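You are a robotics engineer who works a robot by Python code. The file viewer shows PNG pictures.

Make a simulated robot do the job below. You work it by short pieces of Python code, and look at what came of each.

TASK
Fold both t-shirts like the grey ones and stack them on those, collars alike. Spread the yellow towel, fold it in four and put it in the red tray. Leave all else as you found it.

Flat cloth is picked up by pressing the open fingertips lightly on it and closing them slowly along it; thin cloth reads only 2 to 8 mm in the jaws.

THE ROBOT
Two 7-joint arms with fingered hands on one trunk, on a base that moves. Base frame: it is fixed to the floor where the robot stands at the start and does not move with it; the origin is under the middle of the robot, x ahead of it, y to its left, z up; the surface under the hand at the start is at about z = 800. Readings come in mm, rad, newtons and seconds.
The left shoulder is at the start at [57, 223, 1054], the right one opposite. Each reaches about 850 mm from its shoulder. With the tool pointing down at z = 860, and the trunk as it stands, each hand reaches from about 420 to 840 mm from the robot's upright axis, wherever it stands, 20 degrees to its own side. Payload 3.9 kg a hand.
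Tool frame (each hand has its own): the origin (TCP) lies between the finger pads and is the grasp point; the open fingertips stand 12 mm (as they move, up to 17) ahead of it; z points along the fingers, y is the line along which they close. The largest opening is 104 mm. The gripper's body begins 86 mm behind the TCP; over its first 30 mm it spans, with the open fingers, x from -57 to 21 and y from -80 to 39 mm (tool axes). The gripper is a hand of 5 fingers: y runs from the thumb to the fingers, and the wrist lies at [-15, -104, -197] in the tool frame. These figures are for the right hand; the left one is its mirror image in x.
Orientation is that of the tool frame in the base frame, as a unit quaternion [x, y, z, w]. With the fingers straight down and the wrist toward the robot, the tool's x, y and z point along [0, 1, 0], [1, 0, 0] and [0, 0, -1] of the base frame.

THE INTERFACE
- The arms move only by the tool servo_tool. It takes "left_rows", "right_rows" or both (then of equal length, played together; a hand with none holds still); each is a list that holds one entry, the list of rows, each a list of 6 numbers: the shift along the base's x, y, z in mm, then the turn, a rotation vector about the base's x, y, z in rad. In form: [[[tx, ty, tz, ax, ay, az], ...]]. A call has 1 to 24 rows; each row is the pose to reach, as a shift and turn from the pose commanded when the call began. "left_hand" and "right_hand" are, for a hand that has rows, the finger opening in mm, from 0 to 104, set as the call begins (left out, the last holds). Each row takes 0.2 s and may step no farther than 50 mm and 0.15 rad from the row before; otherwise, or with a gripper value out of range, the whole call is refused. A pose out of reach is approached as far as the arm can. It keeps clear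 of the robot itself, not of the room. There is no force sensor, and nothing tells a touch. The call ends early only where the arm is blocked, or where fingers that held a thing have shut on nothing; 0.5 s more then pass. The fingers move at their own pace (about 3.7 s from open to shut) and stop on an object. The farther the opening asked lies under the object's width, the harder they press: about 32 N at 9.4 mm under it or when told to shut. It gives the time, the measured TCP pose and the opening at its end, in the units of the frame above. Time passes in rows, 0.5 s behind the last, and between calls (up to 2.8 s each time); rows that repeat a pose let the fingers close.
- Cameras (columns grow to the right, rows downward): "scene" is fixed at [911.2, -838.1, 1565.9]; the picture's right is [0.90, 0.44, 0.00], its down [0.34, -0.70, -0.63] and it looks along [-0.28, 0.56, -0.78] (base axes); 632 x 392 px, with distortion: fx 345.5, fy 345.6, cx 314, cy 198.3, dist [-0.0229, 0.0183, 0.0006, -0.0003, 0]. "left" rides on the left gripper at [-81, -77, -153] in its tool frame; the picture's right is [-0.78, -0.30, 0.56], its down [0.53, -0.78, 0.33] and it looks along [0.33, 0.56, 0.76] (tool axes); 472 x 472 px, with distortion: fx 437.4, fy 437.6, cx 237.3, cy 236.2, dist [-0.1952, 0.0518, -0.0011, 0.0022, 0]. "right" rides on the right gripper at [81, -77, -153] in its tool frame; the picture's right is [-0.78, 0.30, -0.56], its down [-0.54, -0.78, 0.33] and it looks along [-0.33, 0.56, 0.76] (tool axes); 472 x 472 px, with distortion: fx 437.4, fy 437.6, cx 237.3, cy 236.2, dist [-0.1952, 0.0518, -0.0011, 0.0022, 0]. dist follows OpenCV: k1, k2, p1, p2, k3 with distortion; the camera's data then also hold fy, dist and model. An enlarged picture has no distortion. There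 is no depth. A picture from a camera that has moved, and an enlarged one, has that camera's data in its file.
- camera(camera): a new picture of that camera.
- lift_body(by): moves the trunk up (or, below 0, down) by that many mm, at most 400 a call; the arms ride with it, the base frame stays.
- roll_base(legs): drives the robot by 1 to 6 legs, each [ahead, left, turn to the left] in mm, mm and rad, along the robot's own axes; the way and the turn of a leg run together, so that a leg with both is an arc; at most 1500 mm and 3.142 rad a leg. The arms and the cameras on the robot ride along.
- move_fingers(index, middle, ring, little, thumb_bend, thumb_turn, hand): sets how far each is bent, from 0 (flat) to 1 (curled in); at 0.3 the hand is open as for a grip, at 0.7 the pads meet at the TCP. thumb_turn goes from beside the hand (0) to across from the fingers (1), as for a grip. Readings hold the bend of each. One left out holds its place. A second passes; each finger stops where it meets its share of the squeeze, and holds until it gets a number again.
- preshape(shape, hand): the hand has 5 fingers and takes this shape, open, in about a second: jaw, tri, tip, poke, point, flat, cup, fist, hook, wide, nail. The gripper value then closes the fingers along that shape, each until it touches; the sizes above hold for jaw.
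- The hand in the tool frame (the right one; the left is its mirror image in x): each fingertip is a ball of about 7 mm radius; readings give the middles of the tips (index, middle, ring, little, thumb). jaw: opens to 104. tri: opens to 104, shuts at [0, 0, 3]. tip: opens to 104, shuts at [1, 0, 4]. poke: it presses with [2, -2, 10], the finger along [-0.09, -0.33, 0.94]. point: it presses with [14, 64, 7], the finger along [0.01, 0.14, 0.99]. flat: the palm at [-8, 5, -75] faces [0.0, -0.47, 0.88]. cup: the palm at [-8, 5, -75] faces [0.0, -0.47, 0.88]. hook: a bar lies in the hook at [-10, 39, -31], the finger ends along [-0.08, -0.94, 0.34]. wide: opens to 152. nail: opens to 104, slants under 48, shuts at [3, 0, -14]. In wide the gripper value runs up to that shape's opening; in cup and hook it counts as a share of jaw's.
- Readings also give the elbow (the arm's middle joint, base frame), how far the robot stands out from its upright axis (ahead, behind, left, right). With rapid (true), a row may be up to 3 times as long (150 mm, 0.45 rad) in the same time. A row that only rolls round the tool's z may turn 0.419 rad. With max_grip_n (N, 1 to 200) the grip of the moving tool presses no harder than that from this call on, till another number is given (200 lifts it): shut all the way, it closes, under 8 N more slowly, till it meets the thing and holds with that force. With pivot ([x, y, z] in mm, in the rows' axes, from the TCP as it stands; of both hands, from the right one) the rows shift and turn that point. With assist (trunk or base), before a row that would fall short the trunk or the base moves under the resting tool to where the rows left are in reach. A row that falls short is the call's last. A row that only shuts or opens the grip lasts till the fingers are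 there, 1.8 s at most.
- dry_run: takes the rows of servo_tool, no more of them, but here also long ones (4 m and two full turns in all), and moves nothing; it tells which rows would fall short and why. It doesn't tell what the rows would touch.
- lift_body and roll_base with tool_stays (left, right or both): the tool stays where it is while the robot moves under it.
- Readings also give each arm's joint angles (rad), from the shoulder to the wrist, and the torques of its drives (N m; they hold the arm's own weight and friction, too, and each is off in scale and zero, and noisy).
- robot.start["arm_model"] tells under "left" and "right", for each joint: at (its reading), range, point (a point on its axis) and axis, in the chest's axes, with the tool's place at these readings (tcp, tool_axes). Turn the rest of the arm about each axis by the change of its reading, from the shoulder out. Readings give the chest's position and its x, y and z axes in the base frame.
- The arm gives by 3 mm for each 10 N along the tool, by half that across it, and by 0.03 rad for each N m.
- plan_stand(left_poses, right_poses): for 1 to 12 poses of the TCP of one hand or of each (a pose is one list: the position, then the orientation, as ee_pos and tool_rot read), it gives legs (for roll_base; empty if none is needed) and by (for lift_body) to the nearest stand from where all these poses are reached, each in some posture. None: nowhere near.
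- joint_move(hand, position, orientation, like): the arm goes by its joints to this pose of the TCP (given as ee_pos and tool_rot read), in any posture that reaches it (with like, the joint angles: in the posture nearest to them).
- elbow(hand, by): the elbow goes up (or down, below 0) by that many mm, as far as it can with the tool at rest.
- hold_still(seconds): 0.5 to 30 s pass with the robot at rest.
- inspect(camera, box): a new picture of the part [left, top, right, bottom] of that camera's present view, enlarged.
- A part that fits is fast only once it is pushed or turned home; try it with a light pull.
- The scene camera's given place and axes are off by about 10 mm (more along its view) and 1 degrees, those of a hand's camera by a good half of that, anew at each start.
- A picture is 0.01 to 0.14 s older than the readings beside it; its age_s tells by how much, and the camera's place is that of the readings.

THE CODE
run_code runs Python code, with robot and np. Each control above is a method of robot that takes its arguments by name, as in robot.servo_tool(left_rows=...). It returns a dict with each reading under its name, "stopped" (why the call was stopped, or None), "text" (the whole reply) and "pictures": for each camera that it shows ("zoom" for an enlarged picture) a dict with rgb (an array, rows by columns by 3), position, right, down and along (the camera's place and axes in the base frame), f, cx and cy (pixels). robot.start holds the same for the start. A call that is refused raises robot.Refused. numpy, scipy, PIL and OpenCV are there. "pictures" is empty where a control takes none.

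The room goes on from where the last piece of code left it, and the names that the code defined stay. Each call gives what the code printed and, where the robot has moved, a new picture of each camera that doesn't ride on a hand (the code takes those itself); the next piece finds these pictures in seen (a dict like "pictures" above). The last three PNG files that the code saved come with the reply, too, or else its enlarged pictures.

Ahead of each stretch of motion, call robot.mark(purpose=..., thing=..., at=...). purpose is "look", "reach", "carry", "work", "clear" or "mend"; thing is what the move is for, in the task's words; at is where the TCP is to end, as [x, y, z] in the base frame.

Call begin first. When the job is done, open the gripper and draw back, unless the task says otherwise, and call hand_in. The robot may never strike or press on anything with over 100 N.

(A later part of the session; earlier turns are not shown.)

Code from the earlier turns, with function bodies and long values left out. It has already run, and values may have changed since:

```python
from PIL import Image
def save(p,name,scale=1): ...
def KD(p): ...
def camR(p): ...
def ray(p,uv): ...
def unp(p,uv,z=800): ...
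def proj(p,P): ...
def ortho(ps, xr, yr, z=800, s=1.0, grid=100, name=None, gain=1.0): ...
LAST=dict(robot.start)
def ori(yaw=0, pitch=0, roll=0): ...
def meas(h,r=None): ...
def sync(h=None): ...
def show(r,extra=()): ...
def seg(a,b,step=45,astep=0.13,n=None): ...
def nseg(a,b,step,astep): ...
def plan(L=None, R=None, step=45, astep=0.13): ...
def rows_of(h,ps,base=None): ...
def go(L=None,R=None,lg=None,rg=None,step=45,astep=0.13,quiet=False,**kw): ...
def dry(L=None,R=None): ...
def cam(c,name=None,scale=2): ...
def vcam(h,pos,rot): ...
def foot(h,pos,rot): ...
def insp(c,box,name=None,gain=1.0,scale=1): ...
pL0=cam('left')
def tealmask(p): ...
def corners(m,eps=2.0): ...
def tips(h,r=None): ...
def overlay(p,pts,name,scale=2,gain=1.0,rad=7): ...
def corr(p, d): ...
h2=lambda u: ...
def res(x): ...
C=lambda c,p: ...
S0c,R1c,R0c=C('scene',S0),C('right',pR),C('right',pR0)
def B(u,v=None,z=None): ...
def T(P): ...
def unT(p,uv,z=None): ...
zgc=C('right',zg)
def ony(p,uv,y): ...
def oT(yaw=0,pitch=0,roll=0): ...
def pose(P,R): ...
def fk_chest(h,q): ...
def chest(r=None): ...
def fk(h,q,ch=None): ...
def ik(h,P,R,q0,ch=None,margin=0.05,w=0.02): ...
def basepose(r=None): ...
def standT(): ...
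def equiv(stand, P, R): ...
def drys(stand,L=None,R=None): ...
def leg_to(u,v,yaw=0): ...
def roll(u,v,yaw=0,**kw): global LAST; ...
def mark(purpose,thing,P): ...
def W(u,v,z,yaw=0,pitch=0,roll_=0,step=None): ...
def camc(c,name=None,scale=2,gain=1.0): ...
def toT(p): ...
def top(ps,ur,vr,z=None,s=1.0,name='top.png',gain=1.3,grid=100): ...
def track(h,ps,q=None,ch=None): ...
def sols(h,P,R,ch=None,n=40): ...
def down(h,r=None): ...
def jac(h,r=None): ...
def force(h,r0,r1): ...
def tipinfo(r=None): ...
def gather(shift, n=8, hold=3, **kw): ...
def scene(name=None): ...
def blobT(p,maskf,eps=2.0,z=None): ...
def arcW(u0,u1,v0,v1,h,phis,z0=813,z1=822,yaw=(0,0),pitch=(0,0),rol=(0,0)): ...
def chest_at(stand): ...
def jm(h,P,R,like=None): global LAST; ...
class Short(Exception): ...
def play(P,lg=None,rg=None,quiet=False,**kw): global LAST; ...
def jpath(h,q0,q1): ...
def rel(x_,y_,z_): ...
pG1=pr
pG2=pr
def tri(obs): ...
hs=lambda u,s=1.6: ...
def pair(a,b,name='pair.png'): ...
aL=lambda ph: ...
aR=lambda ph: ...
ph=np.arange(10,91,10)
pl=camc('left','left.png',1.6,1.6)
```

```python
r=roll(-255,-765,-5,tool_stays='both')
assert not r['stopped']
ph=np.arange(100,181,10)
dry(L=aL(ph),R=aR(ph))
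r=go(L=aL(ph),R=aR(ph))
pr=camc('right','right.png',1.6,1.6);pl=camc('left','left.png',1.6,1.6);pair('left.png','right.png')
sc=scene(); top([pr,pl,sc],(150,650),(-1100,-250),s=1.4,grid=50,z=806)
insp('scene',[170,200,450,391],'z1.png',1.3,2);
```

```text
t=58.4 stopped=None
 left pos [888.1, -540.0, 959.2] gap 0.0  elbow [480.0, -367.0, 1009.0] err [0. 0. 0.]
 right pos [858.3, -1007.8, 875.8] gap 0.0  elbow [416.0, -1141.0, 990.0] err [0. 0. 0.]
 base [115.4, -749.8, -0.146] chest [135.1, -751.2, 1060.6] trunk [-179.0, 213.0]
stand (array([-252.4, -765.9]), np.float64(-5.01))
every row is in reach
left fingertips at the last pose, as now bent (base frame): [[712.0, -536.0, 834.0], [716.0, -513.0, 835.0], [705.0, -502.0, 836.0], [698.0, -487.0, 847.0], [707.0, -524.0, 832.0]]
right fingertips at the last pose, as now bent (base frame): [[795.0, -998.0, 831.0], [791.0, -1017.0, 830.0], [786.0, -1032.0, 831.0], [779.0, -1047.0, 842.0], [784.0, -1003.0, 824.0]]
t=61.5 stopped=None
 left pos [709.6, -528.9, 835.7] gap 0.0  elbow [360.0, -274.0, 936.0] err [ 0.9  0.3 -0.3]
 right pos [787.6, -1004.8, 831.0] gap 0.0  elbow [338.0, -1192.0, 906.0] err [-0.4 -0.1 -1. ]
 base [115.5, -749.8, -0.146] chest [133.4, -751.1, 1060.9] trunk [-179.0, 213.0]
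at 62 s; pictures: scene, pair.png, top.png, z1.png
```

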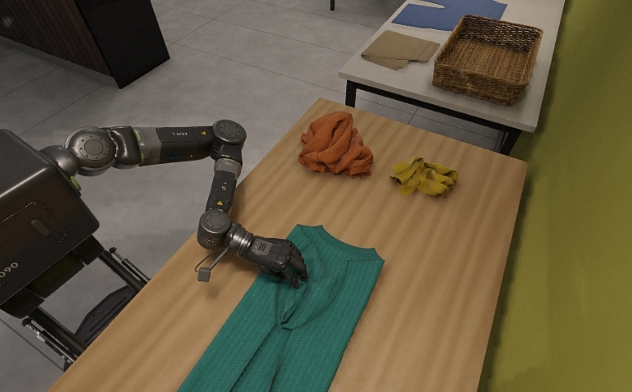

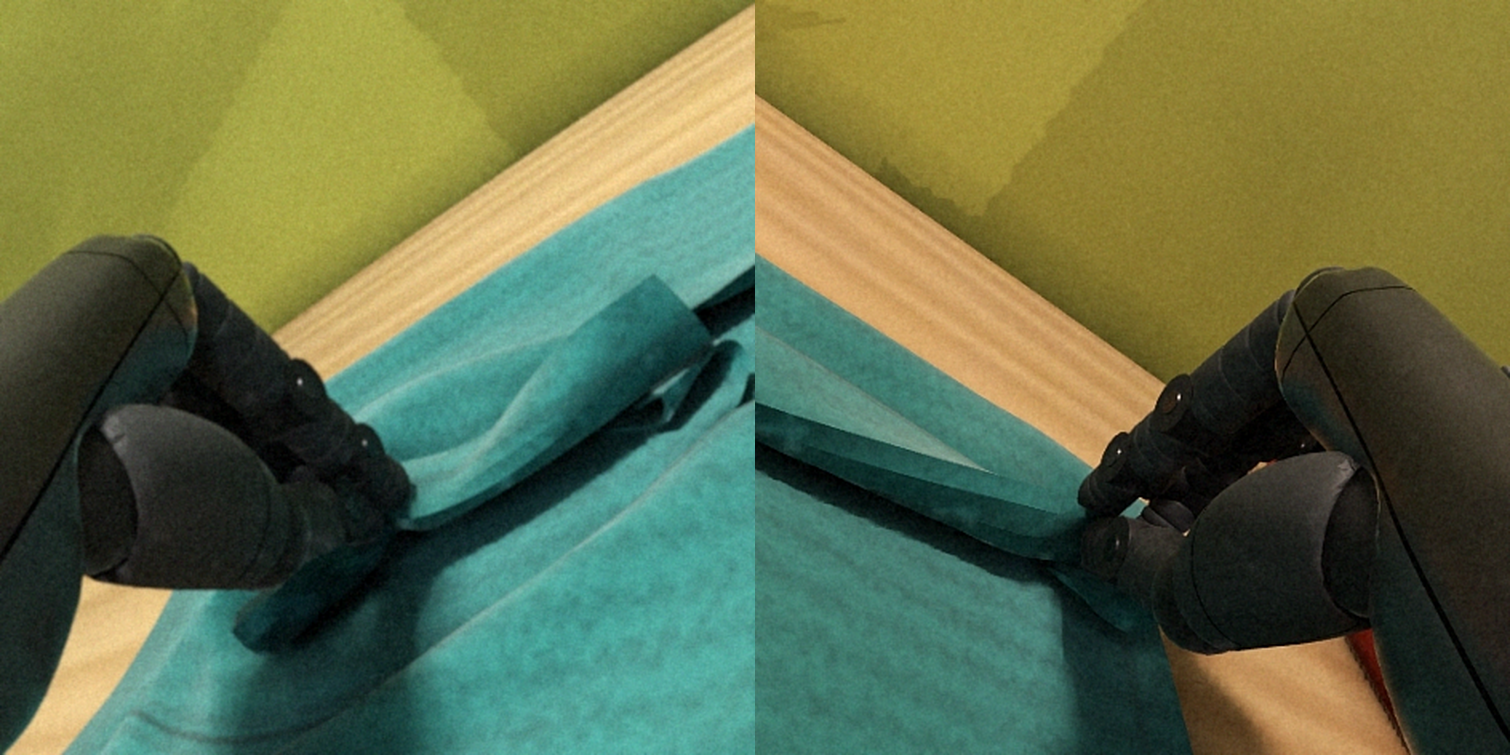

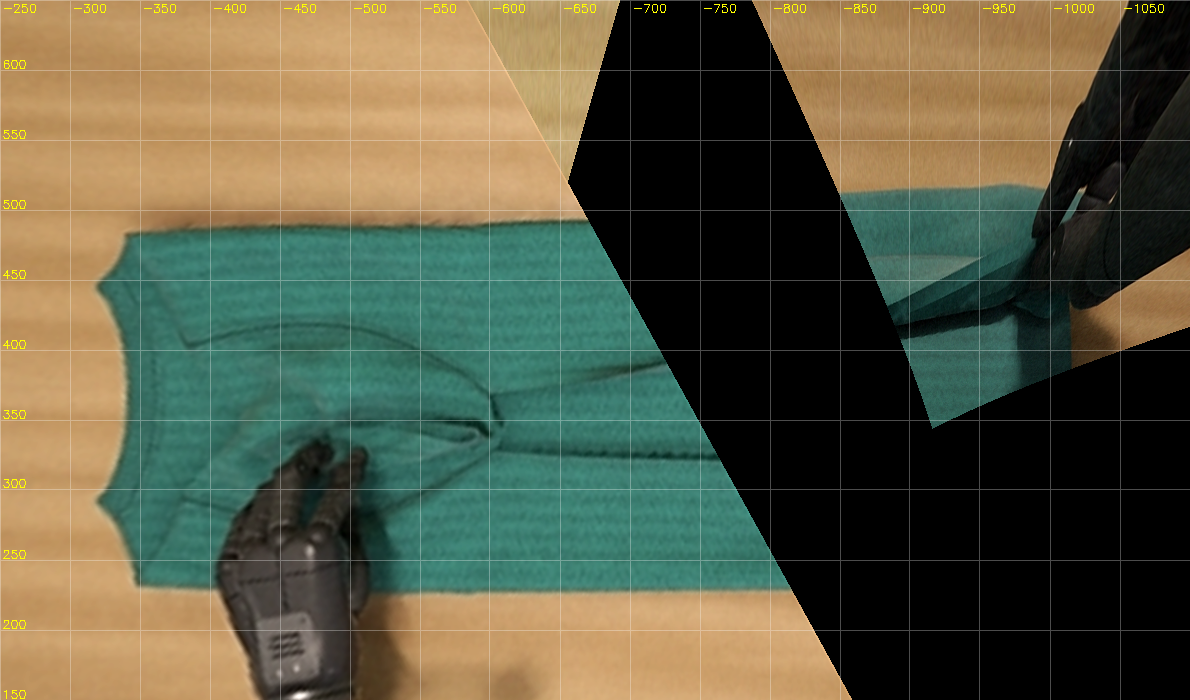

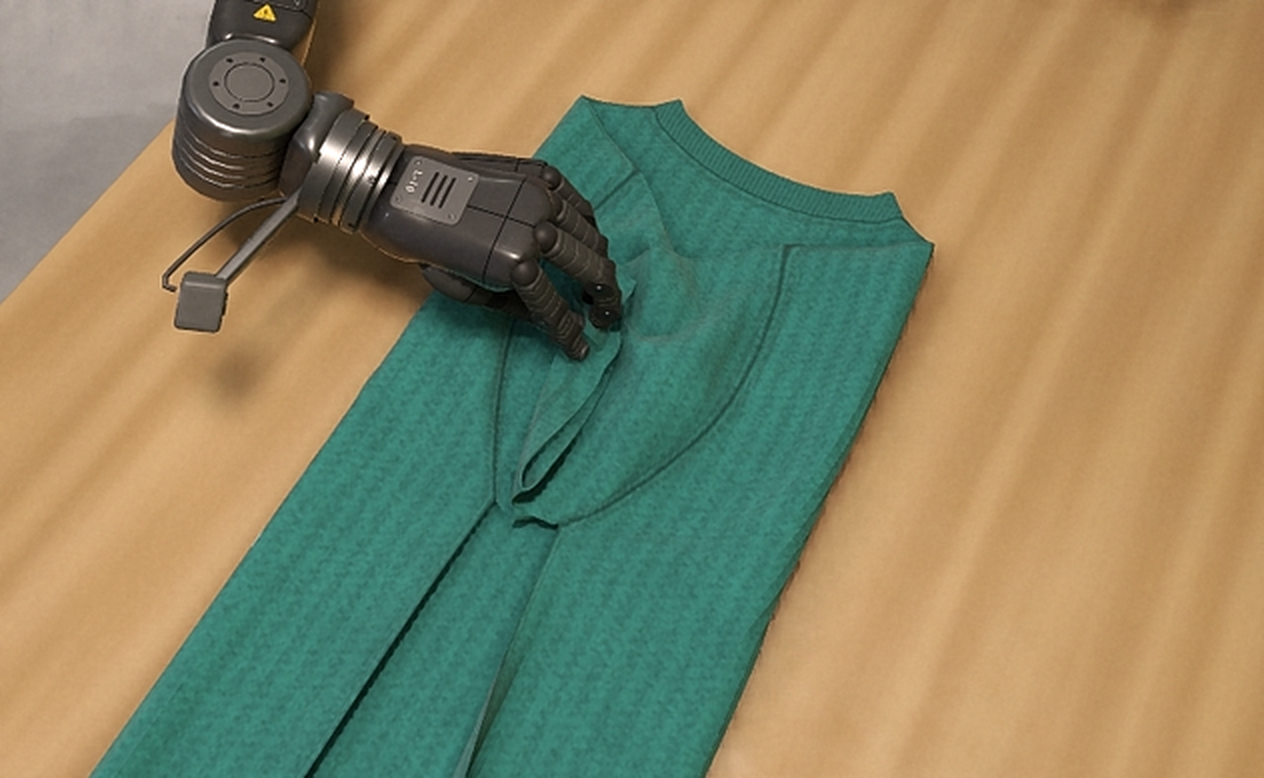

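```python
mark('mend','teal t-shirt',(368,-511,838))
Lw=[W(370,-511,880,5,30),W(440,-511,918,0,24),W(505,-511,925,-5,20),W(455,-511,920,0,25),W(410,-511,895,4,32),W(380,-511,865,8,38),W(368,-511,840,10,42)]
Rw=[W(442,-981,842,0,36),W(462,-981,856,0,30),W(485,-981,860,0,25),W(468,-981,858,0,30),W(450,-981,848,0,35),W(438,-981,838,0,40),W(434,-981,831,0,42)]
r=go(L=Lw,R=Rw,step=24)
pr=camc('right','right.png',1.6,1.6);pl=camc('left','left.png',1.6,1.6);pair('left.png','right.png')
sc=scene(); top([pr,pl,sc],(150,650),(-1100,-250),s=1.4,grid=50,z=806)
insp('scene',[170,200,450,391],'z1.png',1.3,2);
```

```text
t=66.0 stopped=None
 left pos [749.7, -531.4, 840.2] gap 0.0  elbow [370.0, -289.0, 918.0] err [0.1 0.2 0.2]
 right pos [788.0, -1004.3, 830.2] gap 0.0  elbow [335.0, -1190.0, 899.0] err [-0.   0.4 -0.8]
 base [115.5, -749.8, -0.146] chest [133.7, -751.2, 1060.2] trunk [-179.0, 213.0]
at 69 s; pictures: scene, pair.png, top.png, z1.png
```

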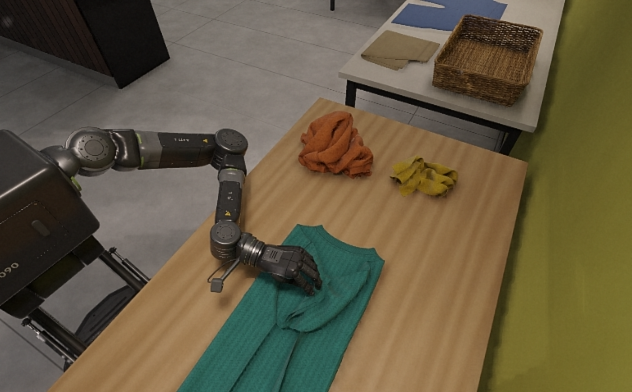

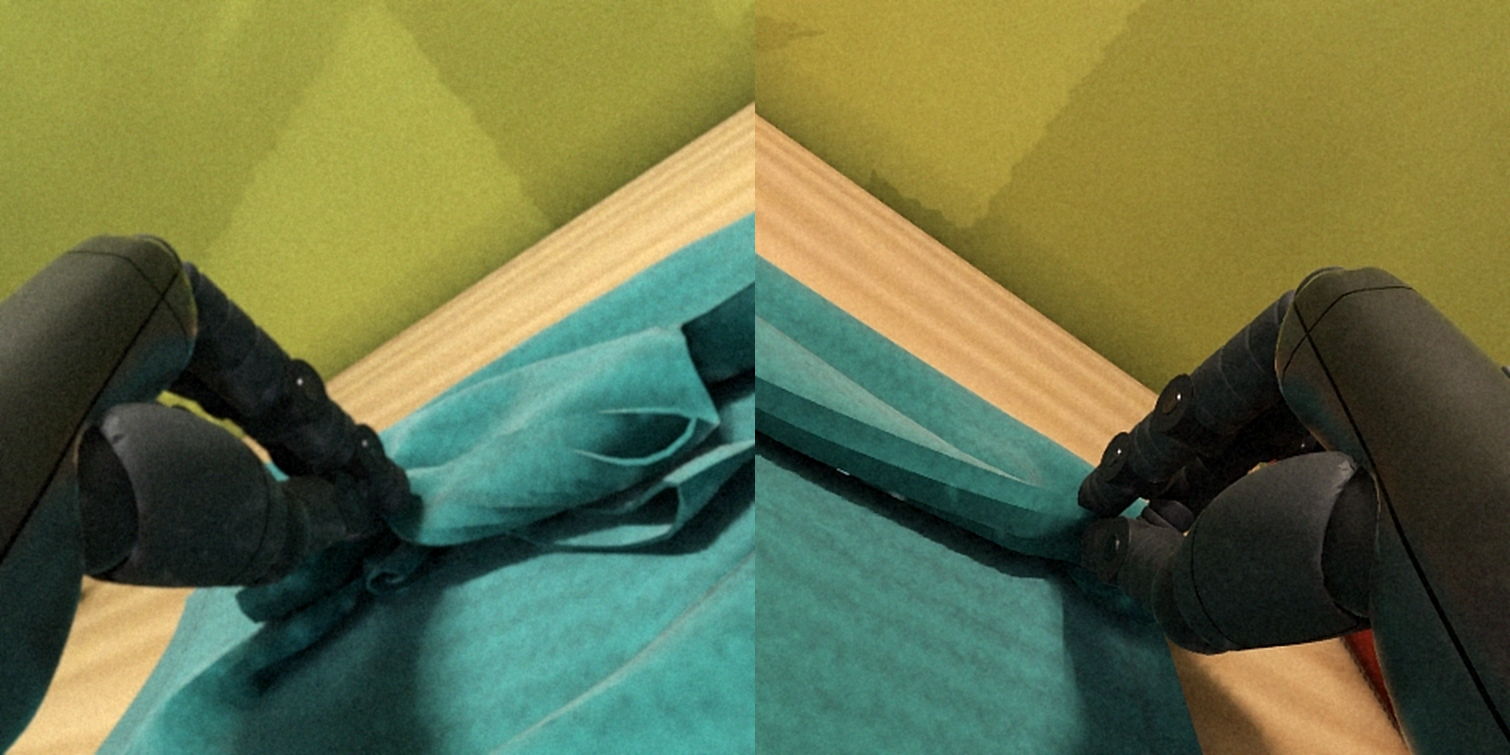

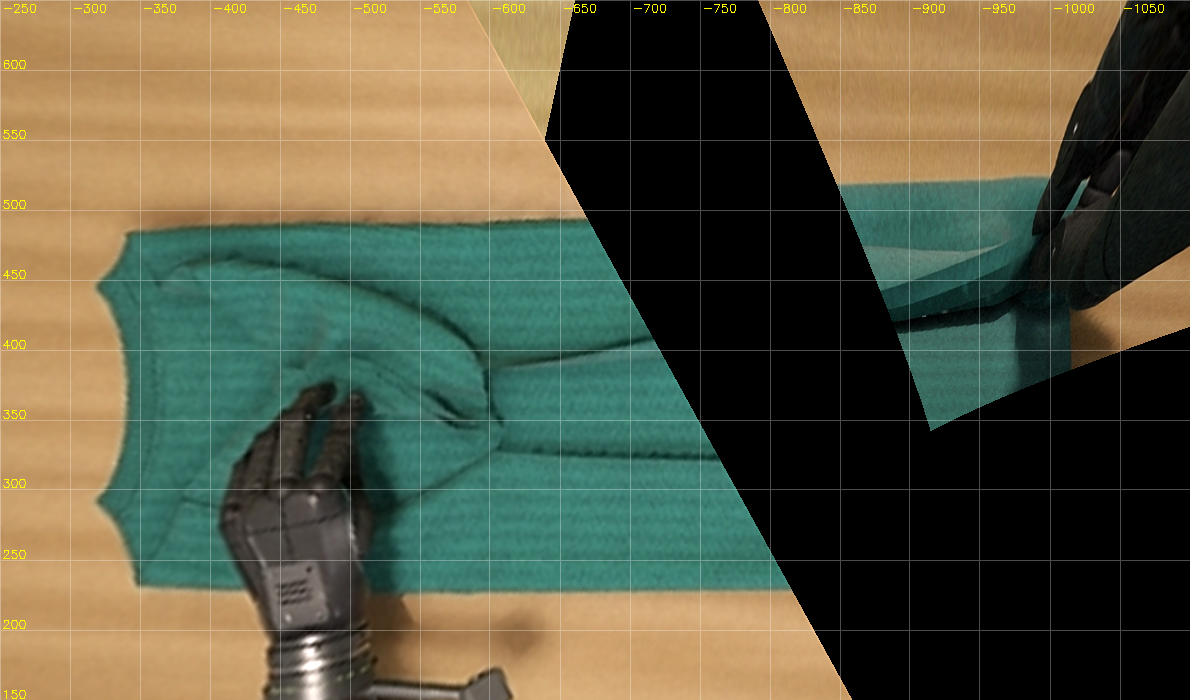

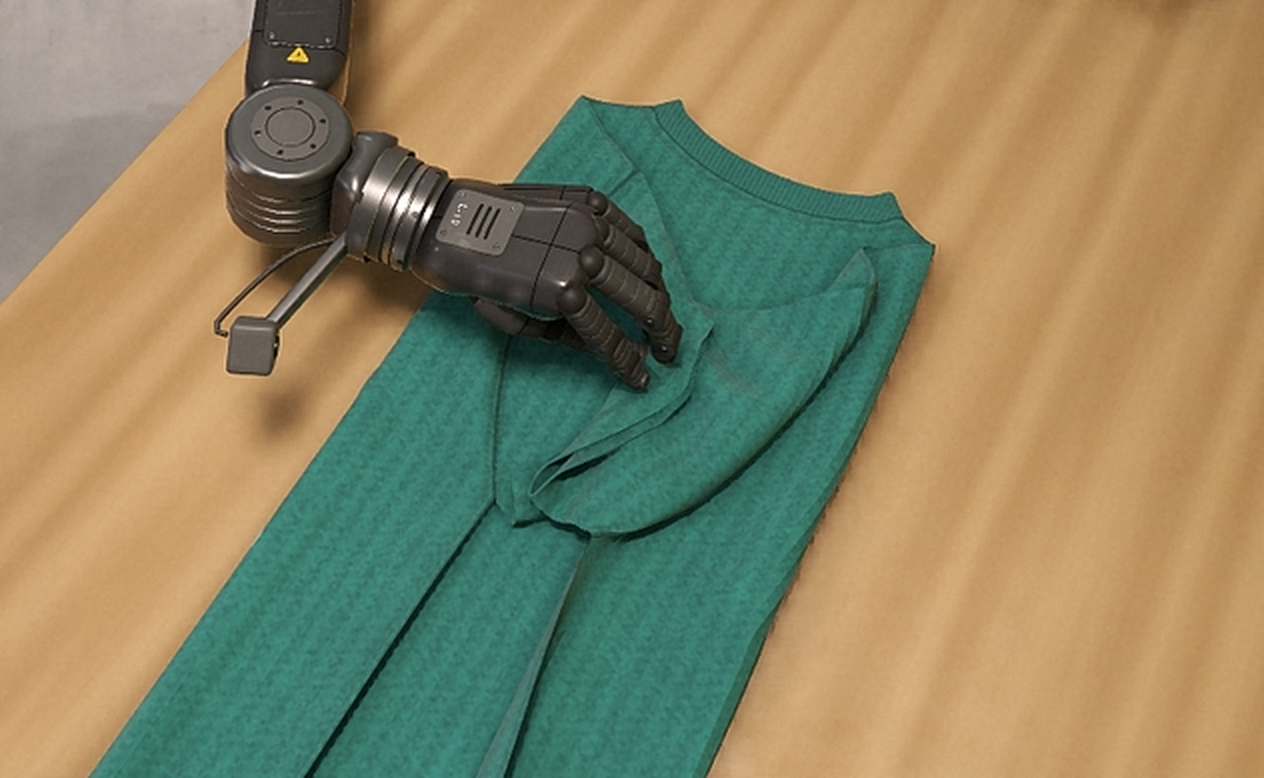

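```python
Lw=[W(420,-511,910,4,32),W(490,-511,962,0,22),W(560,-511,952,-8,15),W(560,-511,925,-8,15)]
Rw=[W(455,-981,856,0,32),W(490,-981,872,0,24),W(520,-981,872,0,18),W(520,-981,860,0,18)]
r=go(L=Lw,R=Rw,step=26)
sc=scene(); top([sc],(150,650),(-1100,-250),s=1.4,grid=50,z=803)
insp('scene',[170,200,450,391],'z1.png',1.3,2);
```

```text
t=74.6 stopped=None
 left pos [942.3, -543.0, 924.8] gap 0.0  elbow [508.0, -422.0, 1016.0] err [ 1.  -0.1 -0.2]
 right pos [874.4, -1009.9, 859.3] gap 0.0  elbow [427.0, -1122.0, 994.0] err [ 0.5 -0.2 -0.7]
 base [115.5, -749.8, -0.146] chest [135.4, -751.5, 1060.6] trunk [-179.0, 213.0]
at 75 s; pictures: scene, top.png, z1.png
```

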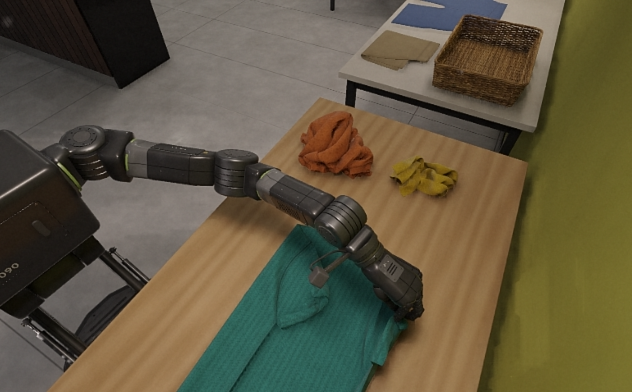

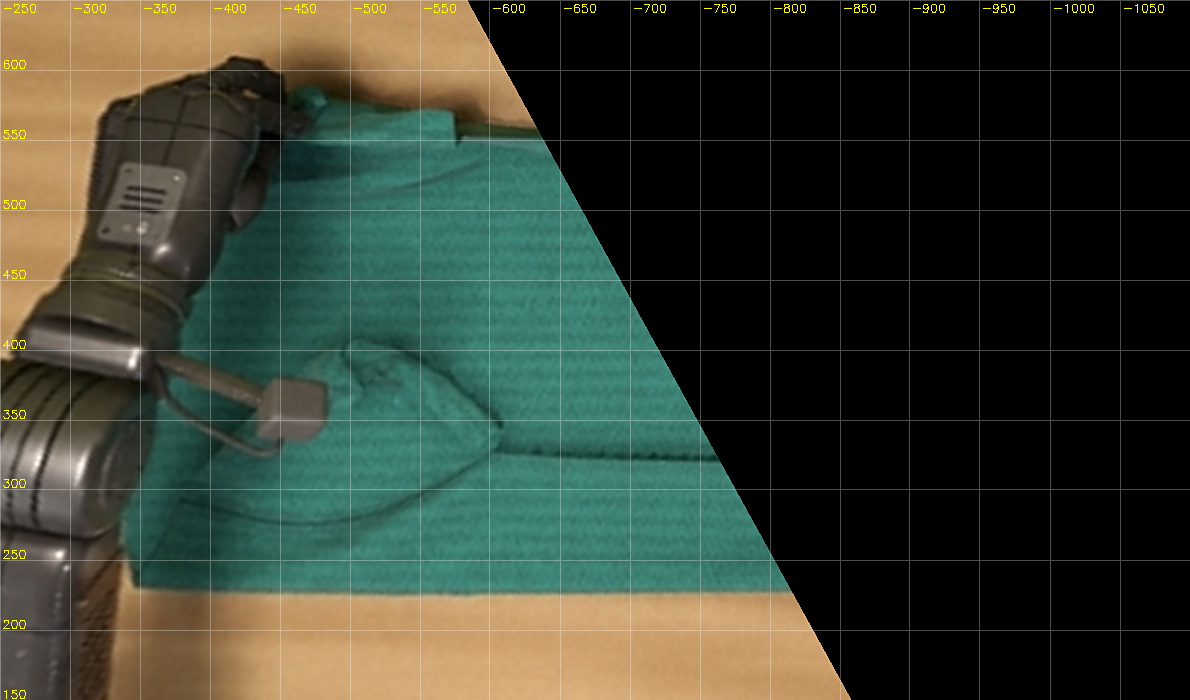

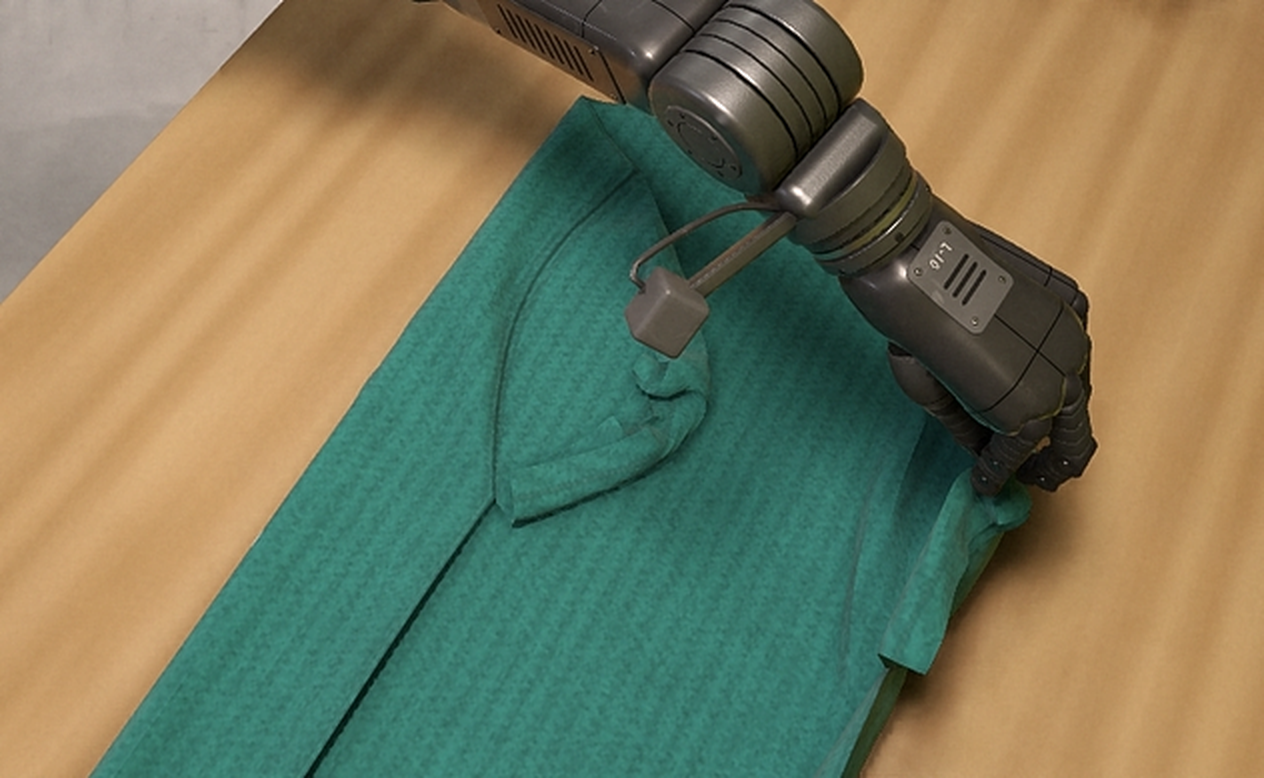

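```python
mark('work','teal t-shirt',(364,-511,840))
Lw=[W(505,-511,915,-4,20),W(450,-511,902,0,27),W(400,-511,874,5,35),W(364,-511,841,10,42)]
Rw=[W(495,-981,858,0,24),W(468,-981,852,0,30),W(445,-981,842,0,36),W(430,-981,831,0,42)]
r=go(L=Lw,R=Rw,step=24)
pr=camc('right','right.png',1.6,1.6);pl=camc('left','left.png',1.6,1.6);pair('left.png','right.png')
sc=scene(); top([pr,pl,sc],(150,650),(-1100,-250),s=1.4,grid=50,z=806)
insp('scene',[170,200,450,391],'z1.png',1.3,2);
```

```text
t=78.4 stopped=None
 left pos [746.2, -531.6, 841.1] gap 0.0  elbow [365.0, -290.0, 912.0] err [ 0.6 -0.2  0.1]
 right pos [784.2, -1004.6, 830.6] gap 0.0  elbow [333.0, -1193.0, 903.0] err [ 0.2 -0.1 -0.4]
 base [115.5, -749.8, -0.146] chest [133.4, -751.2, 1061.4] trunk [-179.0, 213.0]
at 78 s; pictures: scene, pair.png, top.png, z1.png
```

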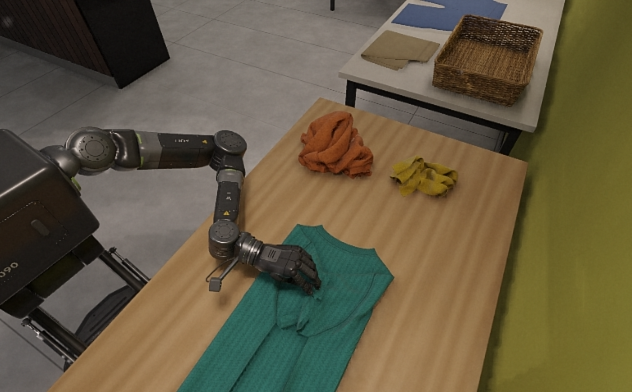

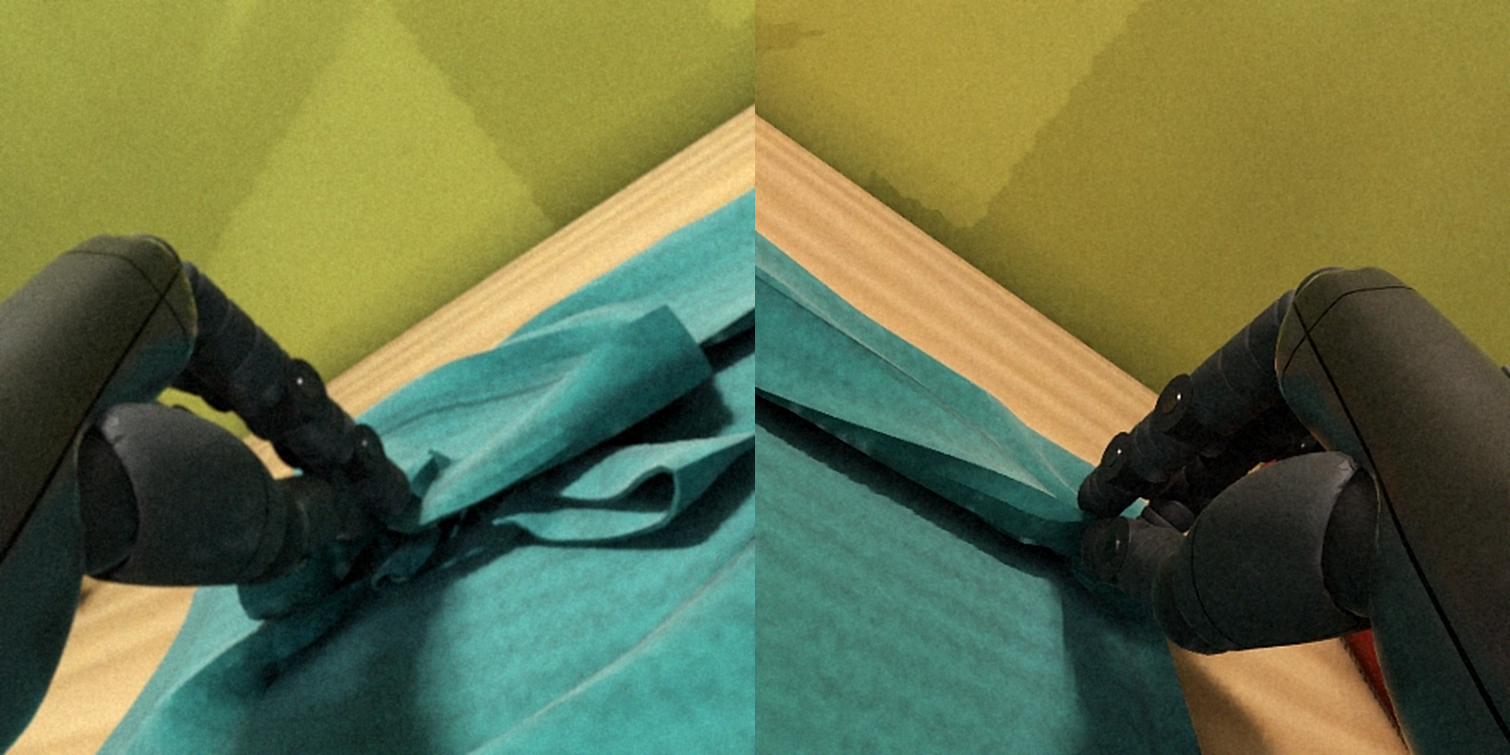

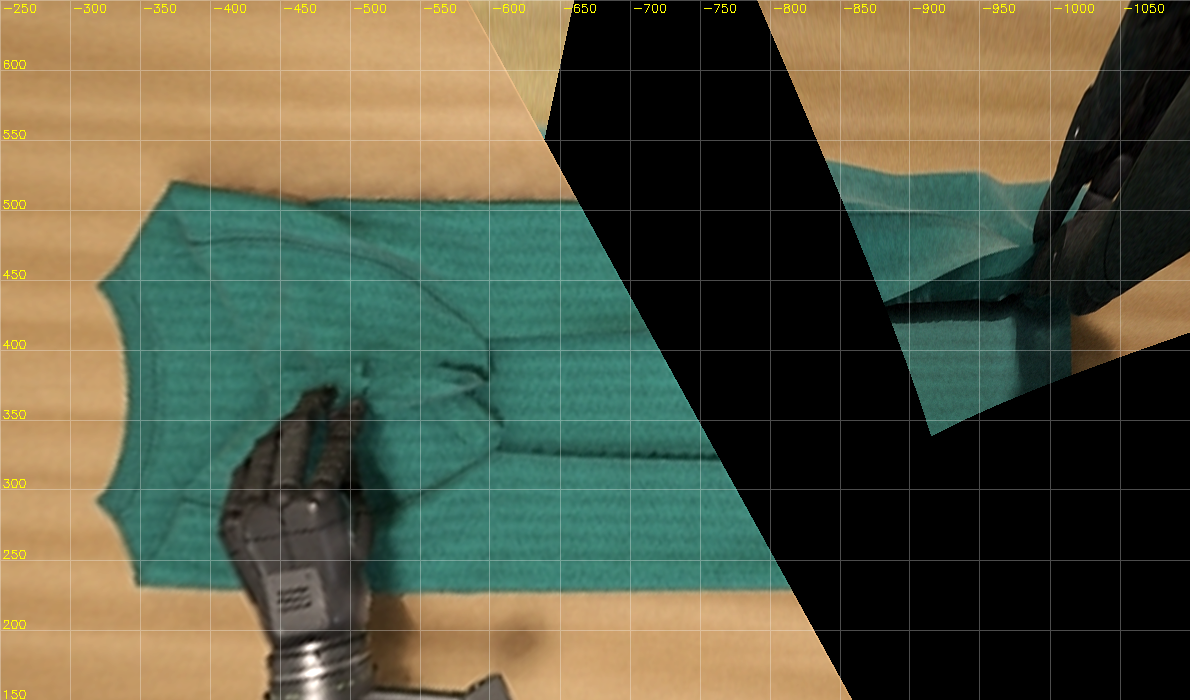

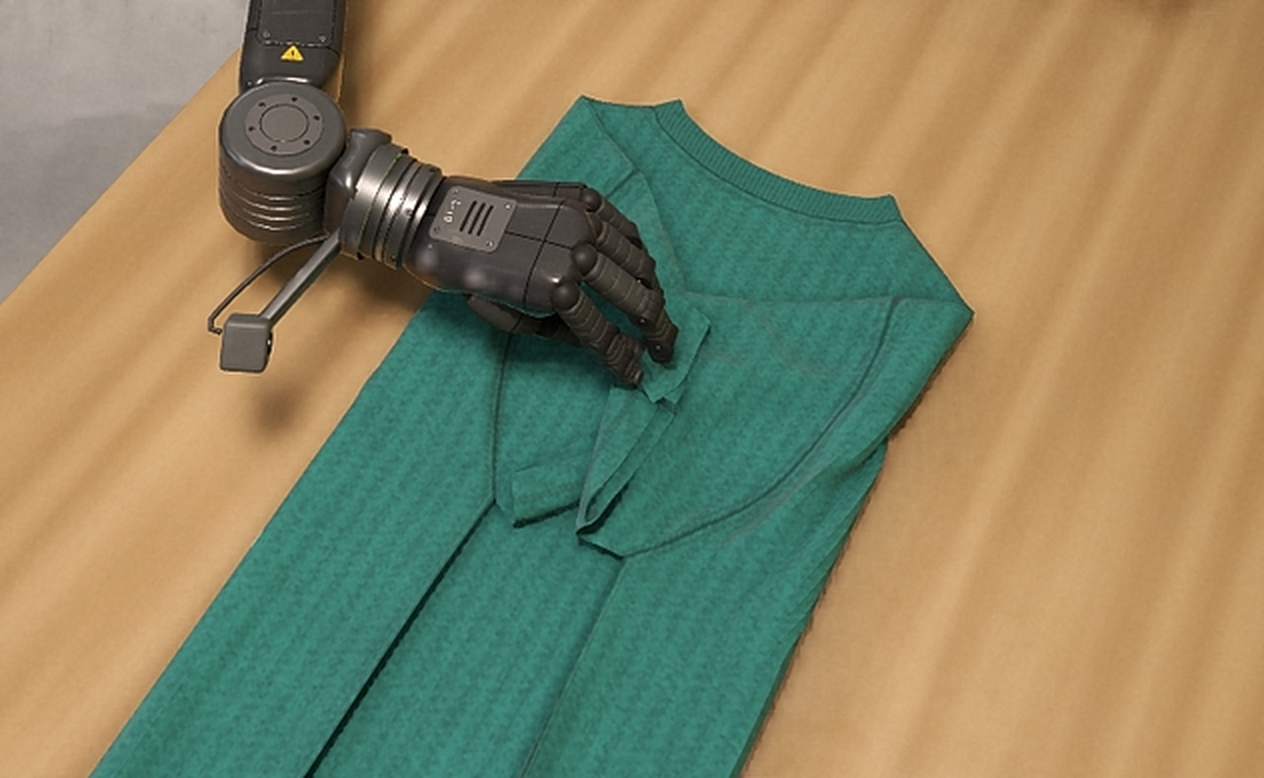

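```python
r=go(L=[W(350,-518,840,10,42)],R=[W(422,-981,830,0,42)],step=8,quiet=True)
mark('clear','teal t-shirt',(260,-530,880))
r=go(L=[W(356,-518,850,10,34),W(362,-518,838,15,0),W(275,-540,836,15,0,step=15),W(250,-545,890,0,0,step=30)],
     R=[W(428,-981,838,0,34),W(432,-981,831,0,0),W(360,-981,836,0,0,step=15),W(340,-981,890,0,0,step=30)],lg=58,rg=44,astep=0.09)
pr=camc('right','right.png',1.6,1.6);pl=camc('left','left.png',1.6,1.6);pair('left.png','right.png')
sc=scene(); top([pr,pl,sc],(150,650),(-1100,-250),s=1.4,grid=50,z=806)
insp('scene',[170,200,450,391],'z1.png',1.3,2);
```

```text
t=83.5 stopped=None
 left pos [630.1, -558.7, 890.3] gap 57.6  elbow [401.0, -289.0, 969.9] err [ 0.3 -0.   0.3]
 right pos [694.1, -999.3, 889.1] gap 43.6  elbow [370.0, -1207.0, 1014.0] err [-0.1 -0.1 -0.9]
 base [115.5, -749.8, -0.146] chest [133.8, -751.4, 1060.1] trunk [-179.0, 213.0]
at 83 s; pictures: scene, pair.png, top.png, z1.png
```

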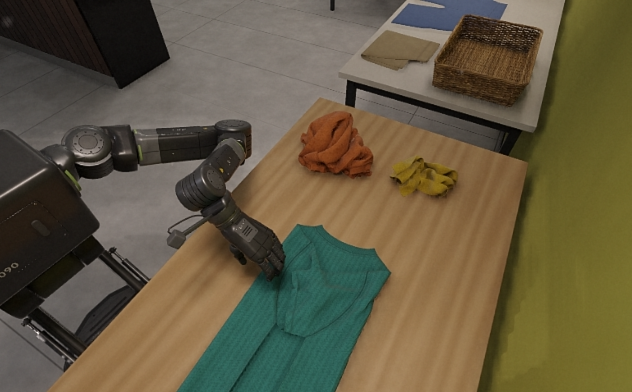

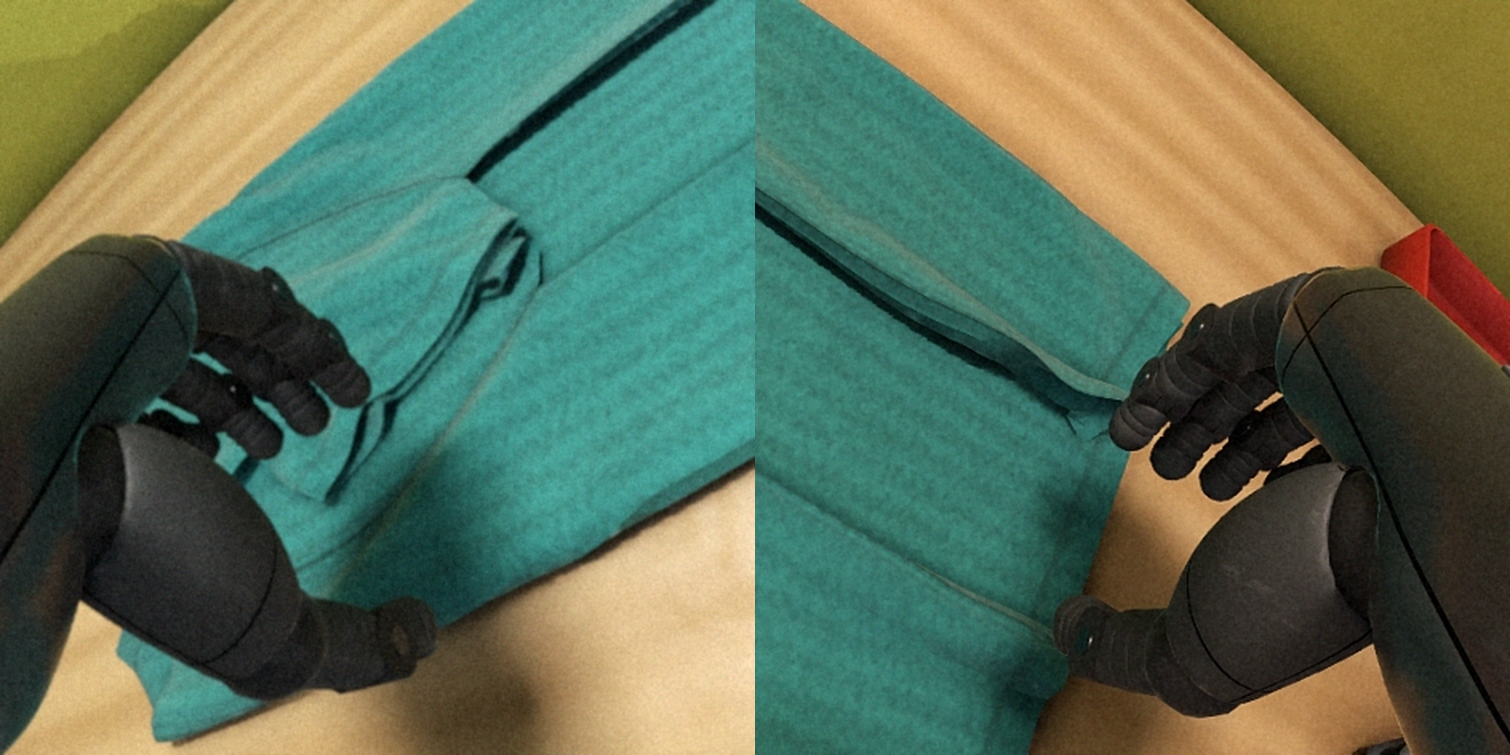

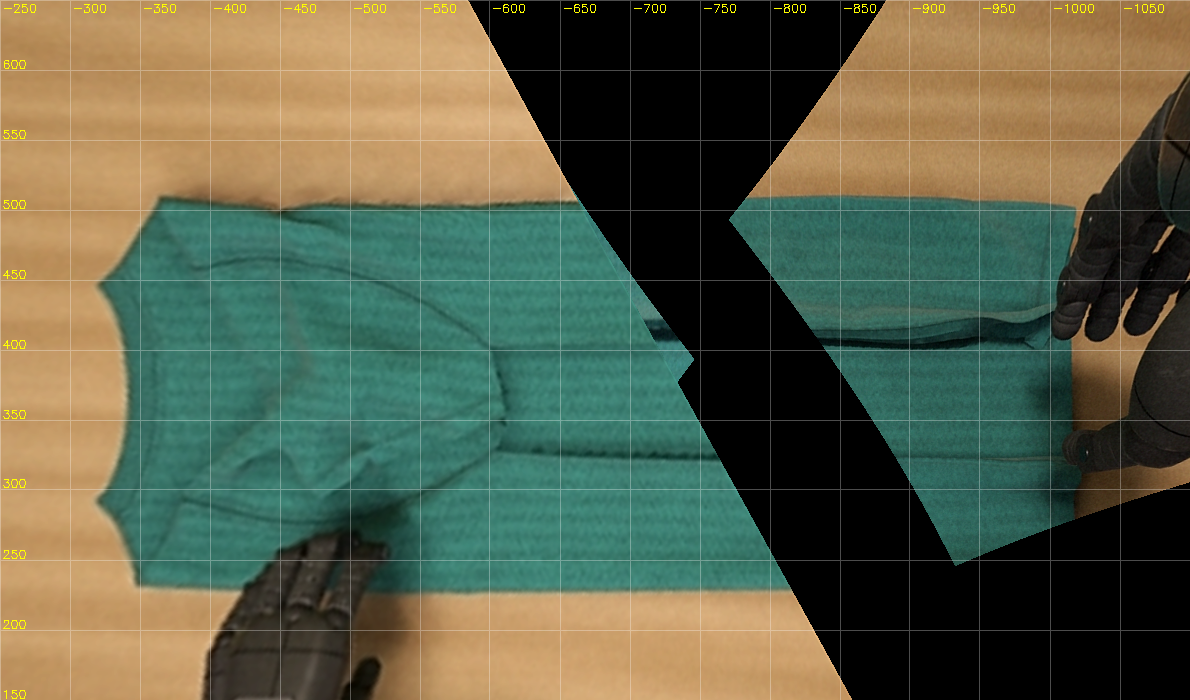

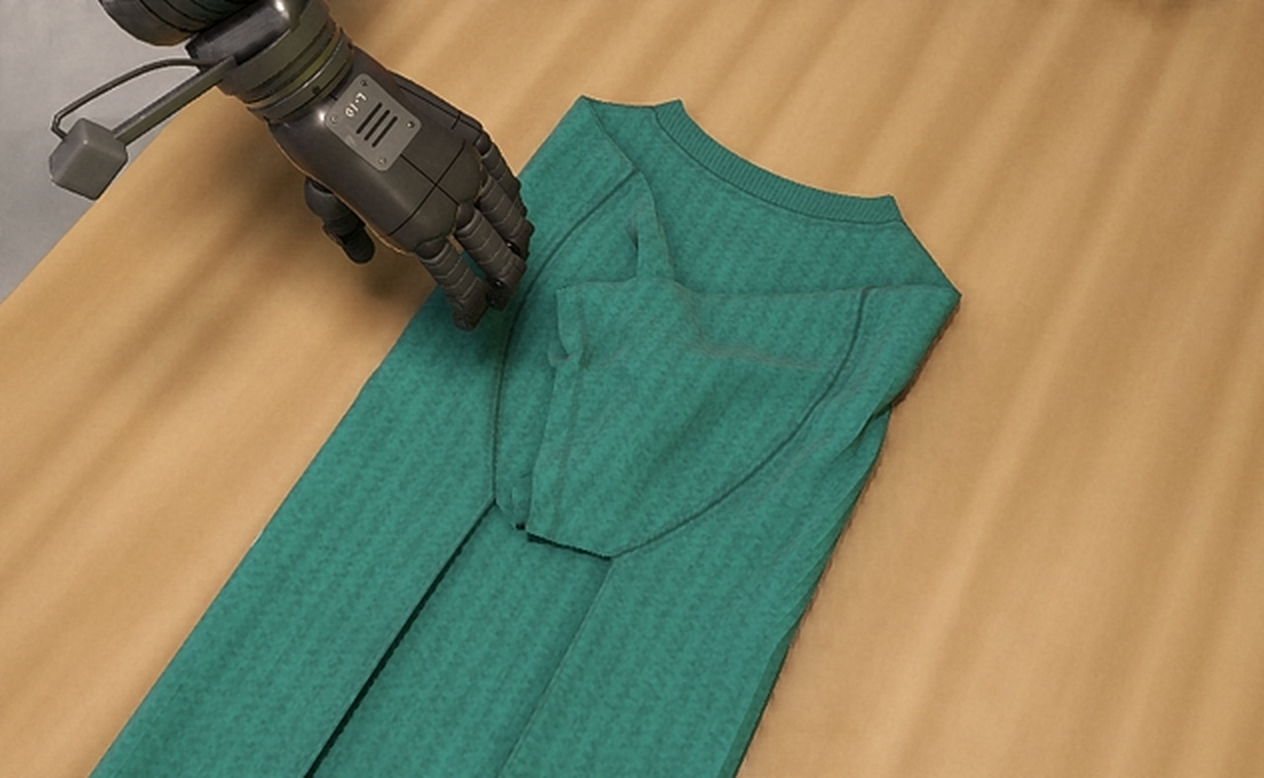

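```python
print(unT(pr,hs([(435,300),(285,735)]),806).round(), unT(pr,hs([(372,455),(335,580)]),803).round())
stA=(-145,-740,-25)
def TW(*ws): return [(T(w[0]),w[1]) for w in ws]
drys(stA,L=TW(W(478,-990,880,-93),W(478,-990,815,-93),W(478,-900,905,-93,10),W(478,-860,850,-93,15)),R=TW(W(257,-990,880,-82),W(257,-990,815,-82),W(257,-900,905,-82,10),W(257,-860,850,-82,15)))
```

```text
[[  503. -1018.   806.]
 [  287. -1020.   806.]] [[  408. -1016.   803.]
 [  349. -1019.   803.]]
(-145, -740, -25) every row is in reach
at 83 s; pictures: scene
```

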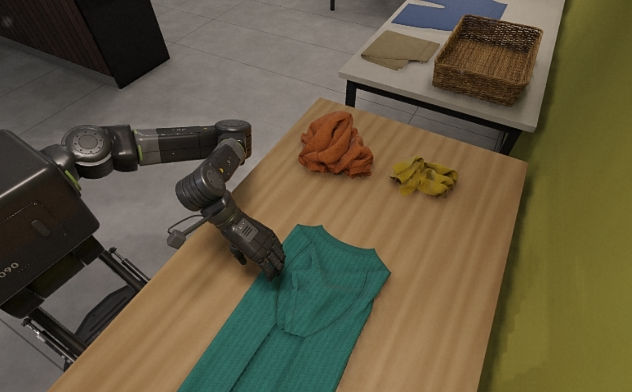

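```python
mark('reach','teal t-shirt',(478,-985,860))
r=roll(*stA); assert not r['stopped']
Lw=[W(478,-985,865,-93)];Rw=[W(257,-985,865,-82)]
dry(L=Lw,R=Rw)
r=go(L=Lw,R=Rw,lg=50,rg=50)
pr=camc('right');pl=camc('left')
overlay(pl,down('left'),'left.png',1.6,1.6);overlay(pr,down('right'),'right.png',1.6,1.6);pair('left.png','right.png')
top([pr,pl],(150,650),(-1150,-850),s=2,grid=50,z=806);
print(LAST['left_joint angles'],LAST['right_joint angles'])
```

```text
t=85.4 stopped=None
 left pos [771.9, -728.9, 889.3] gap 57.6  elbow [649.0, -396.0, 970.0] err [0. 0. 0.]
 right pos [679.6, -1164.4, 888.3] gap 43.6  elbow [304.0, -1247.0, 1014.0] err [0. 0. 0.]
 base [221.4, -730.7, -0.498] chest [239.2, -738.3, 1060.1] trunk [-178.0, 213.0]
stand (array([-147.7, -740.6]), np.float64(-25.18))
every row is in reach
left fingertips at the last pose, as now bent (base frame): [[820.0, -1046.0, 861.0], [837.0, -1048.0, 861.0], [854.0, -1050.0, 864.0], [869.0, -1055.0, 877.0], [834.0, -974.0, 862.0]]
right fingertips at the last pose, as now bent (base frame): [[619.0, -1026.0, 861.0], [602.0, -1028.0, 861.0], [586.0, -1029.0, 865.0], [571.0, -1033.0, 877.0], [608.0, -968.0, 862.0]]
t=87.9 stopped=None
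 left pos [831.2, -1011.6, 865.3] gap 49.7  elbow [680.0, -672.0, 993.0] err [-0.5 -0.3  0.3]
 right pos [610.1, -998.2, 865.3] gap 48.6  elbow [425.0, -1149.0, 1091.0] err [-1.   0.1  0.3]
 base [221.5, -730.7, -0.498] chest [239.0, -738.5, 1060.8] trunk [-178.0, 213.0]
[1.503, 0.19, -0.908, 0.843, 1.381, -1.34, -0.688] [1.85, 0.209, -1.67, 1.796, 1.295, -2.016, 2.506]
at 88 s; pictures: scene, right.png, pair.png, top.png
```

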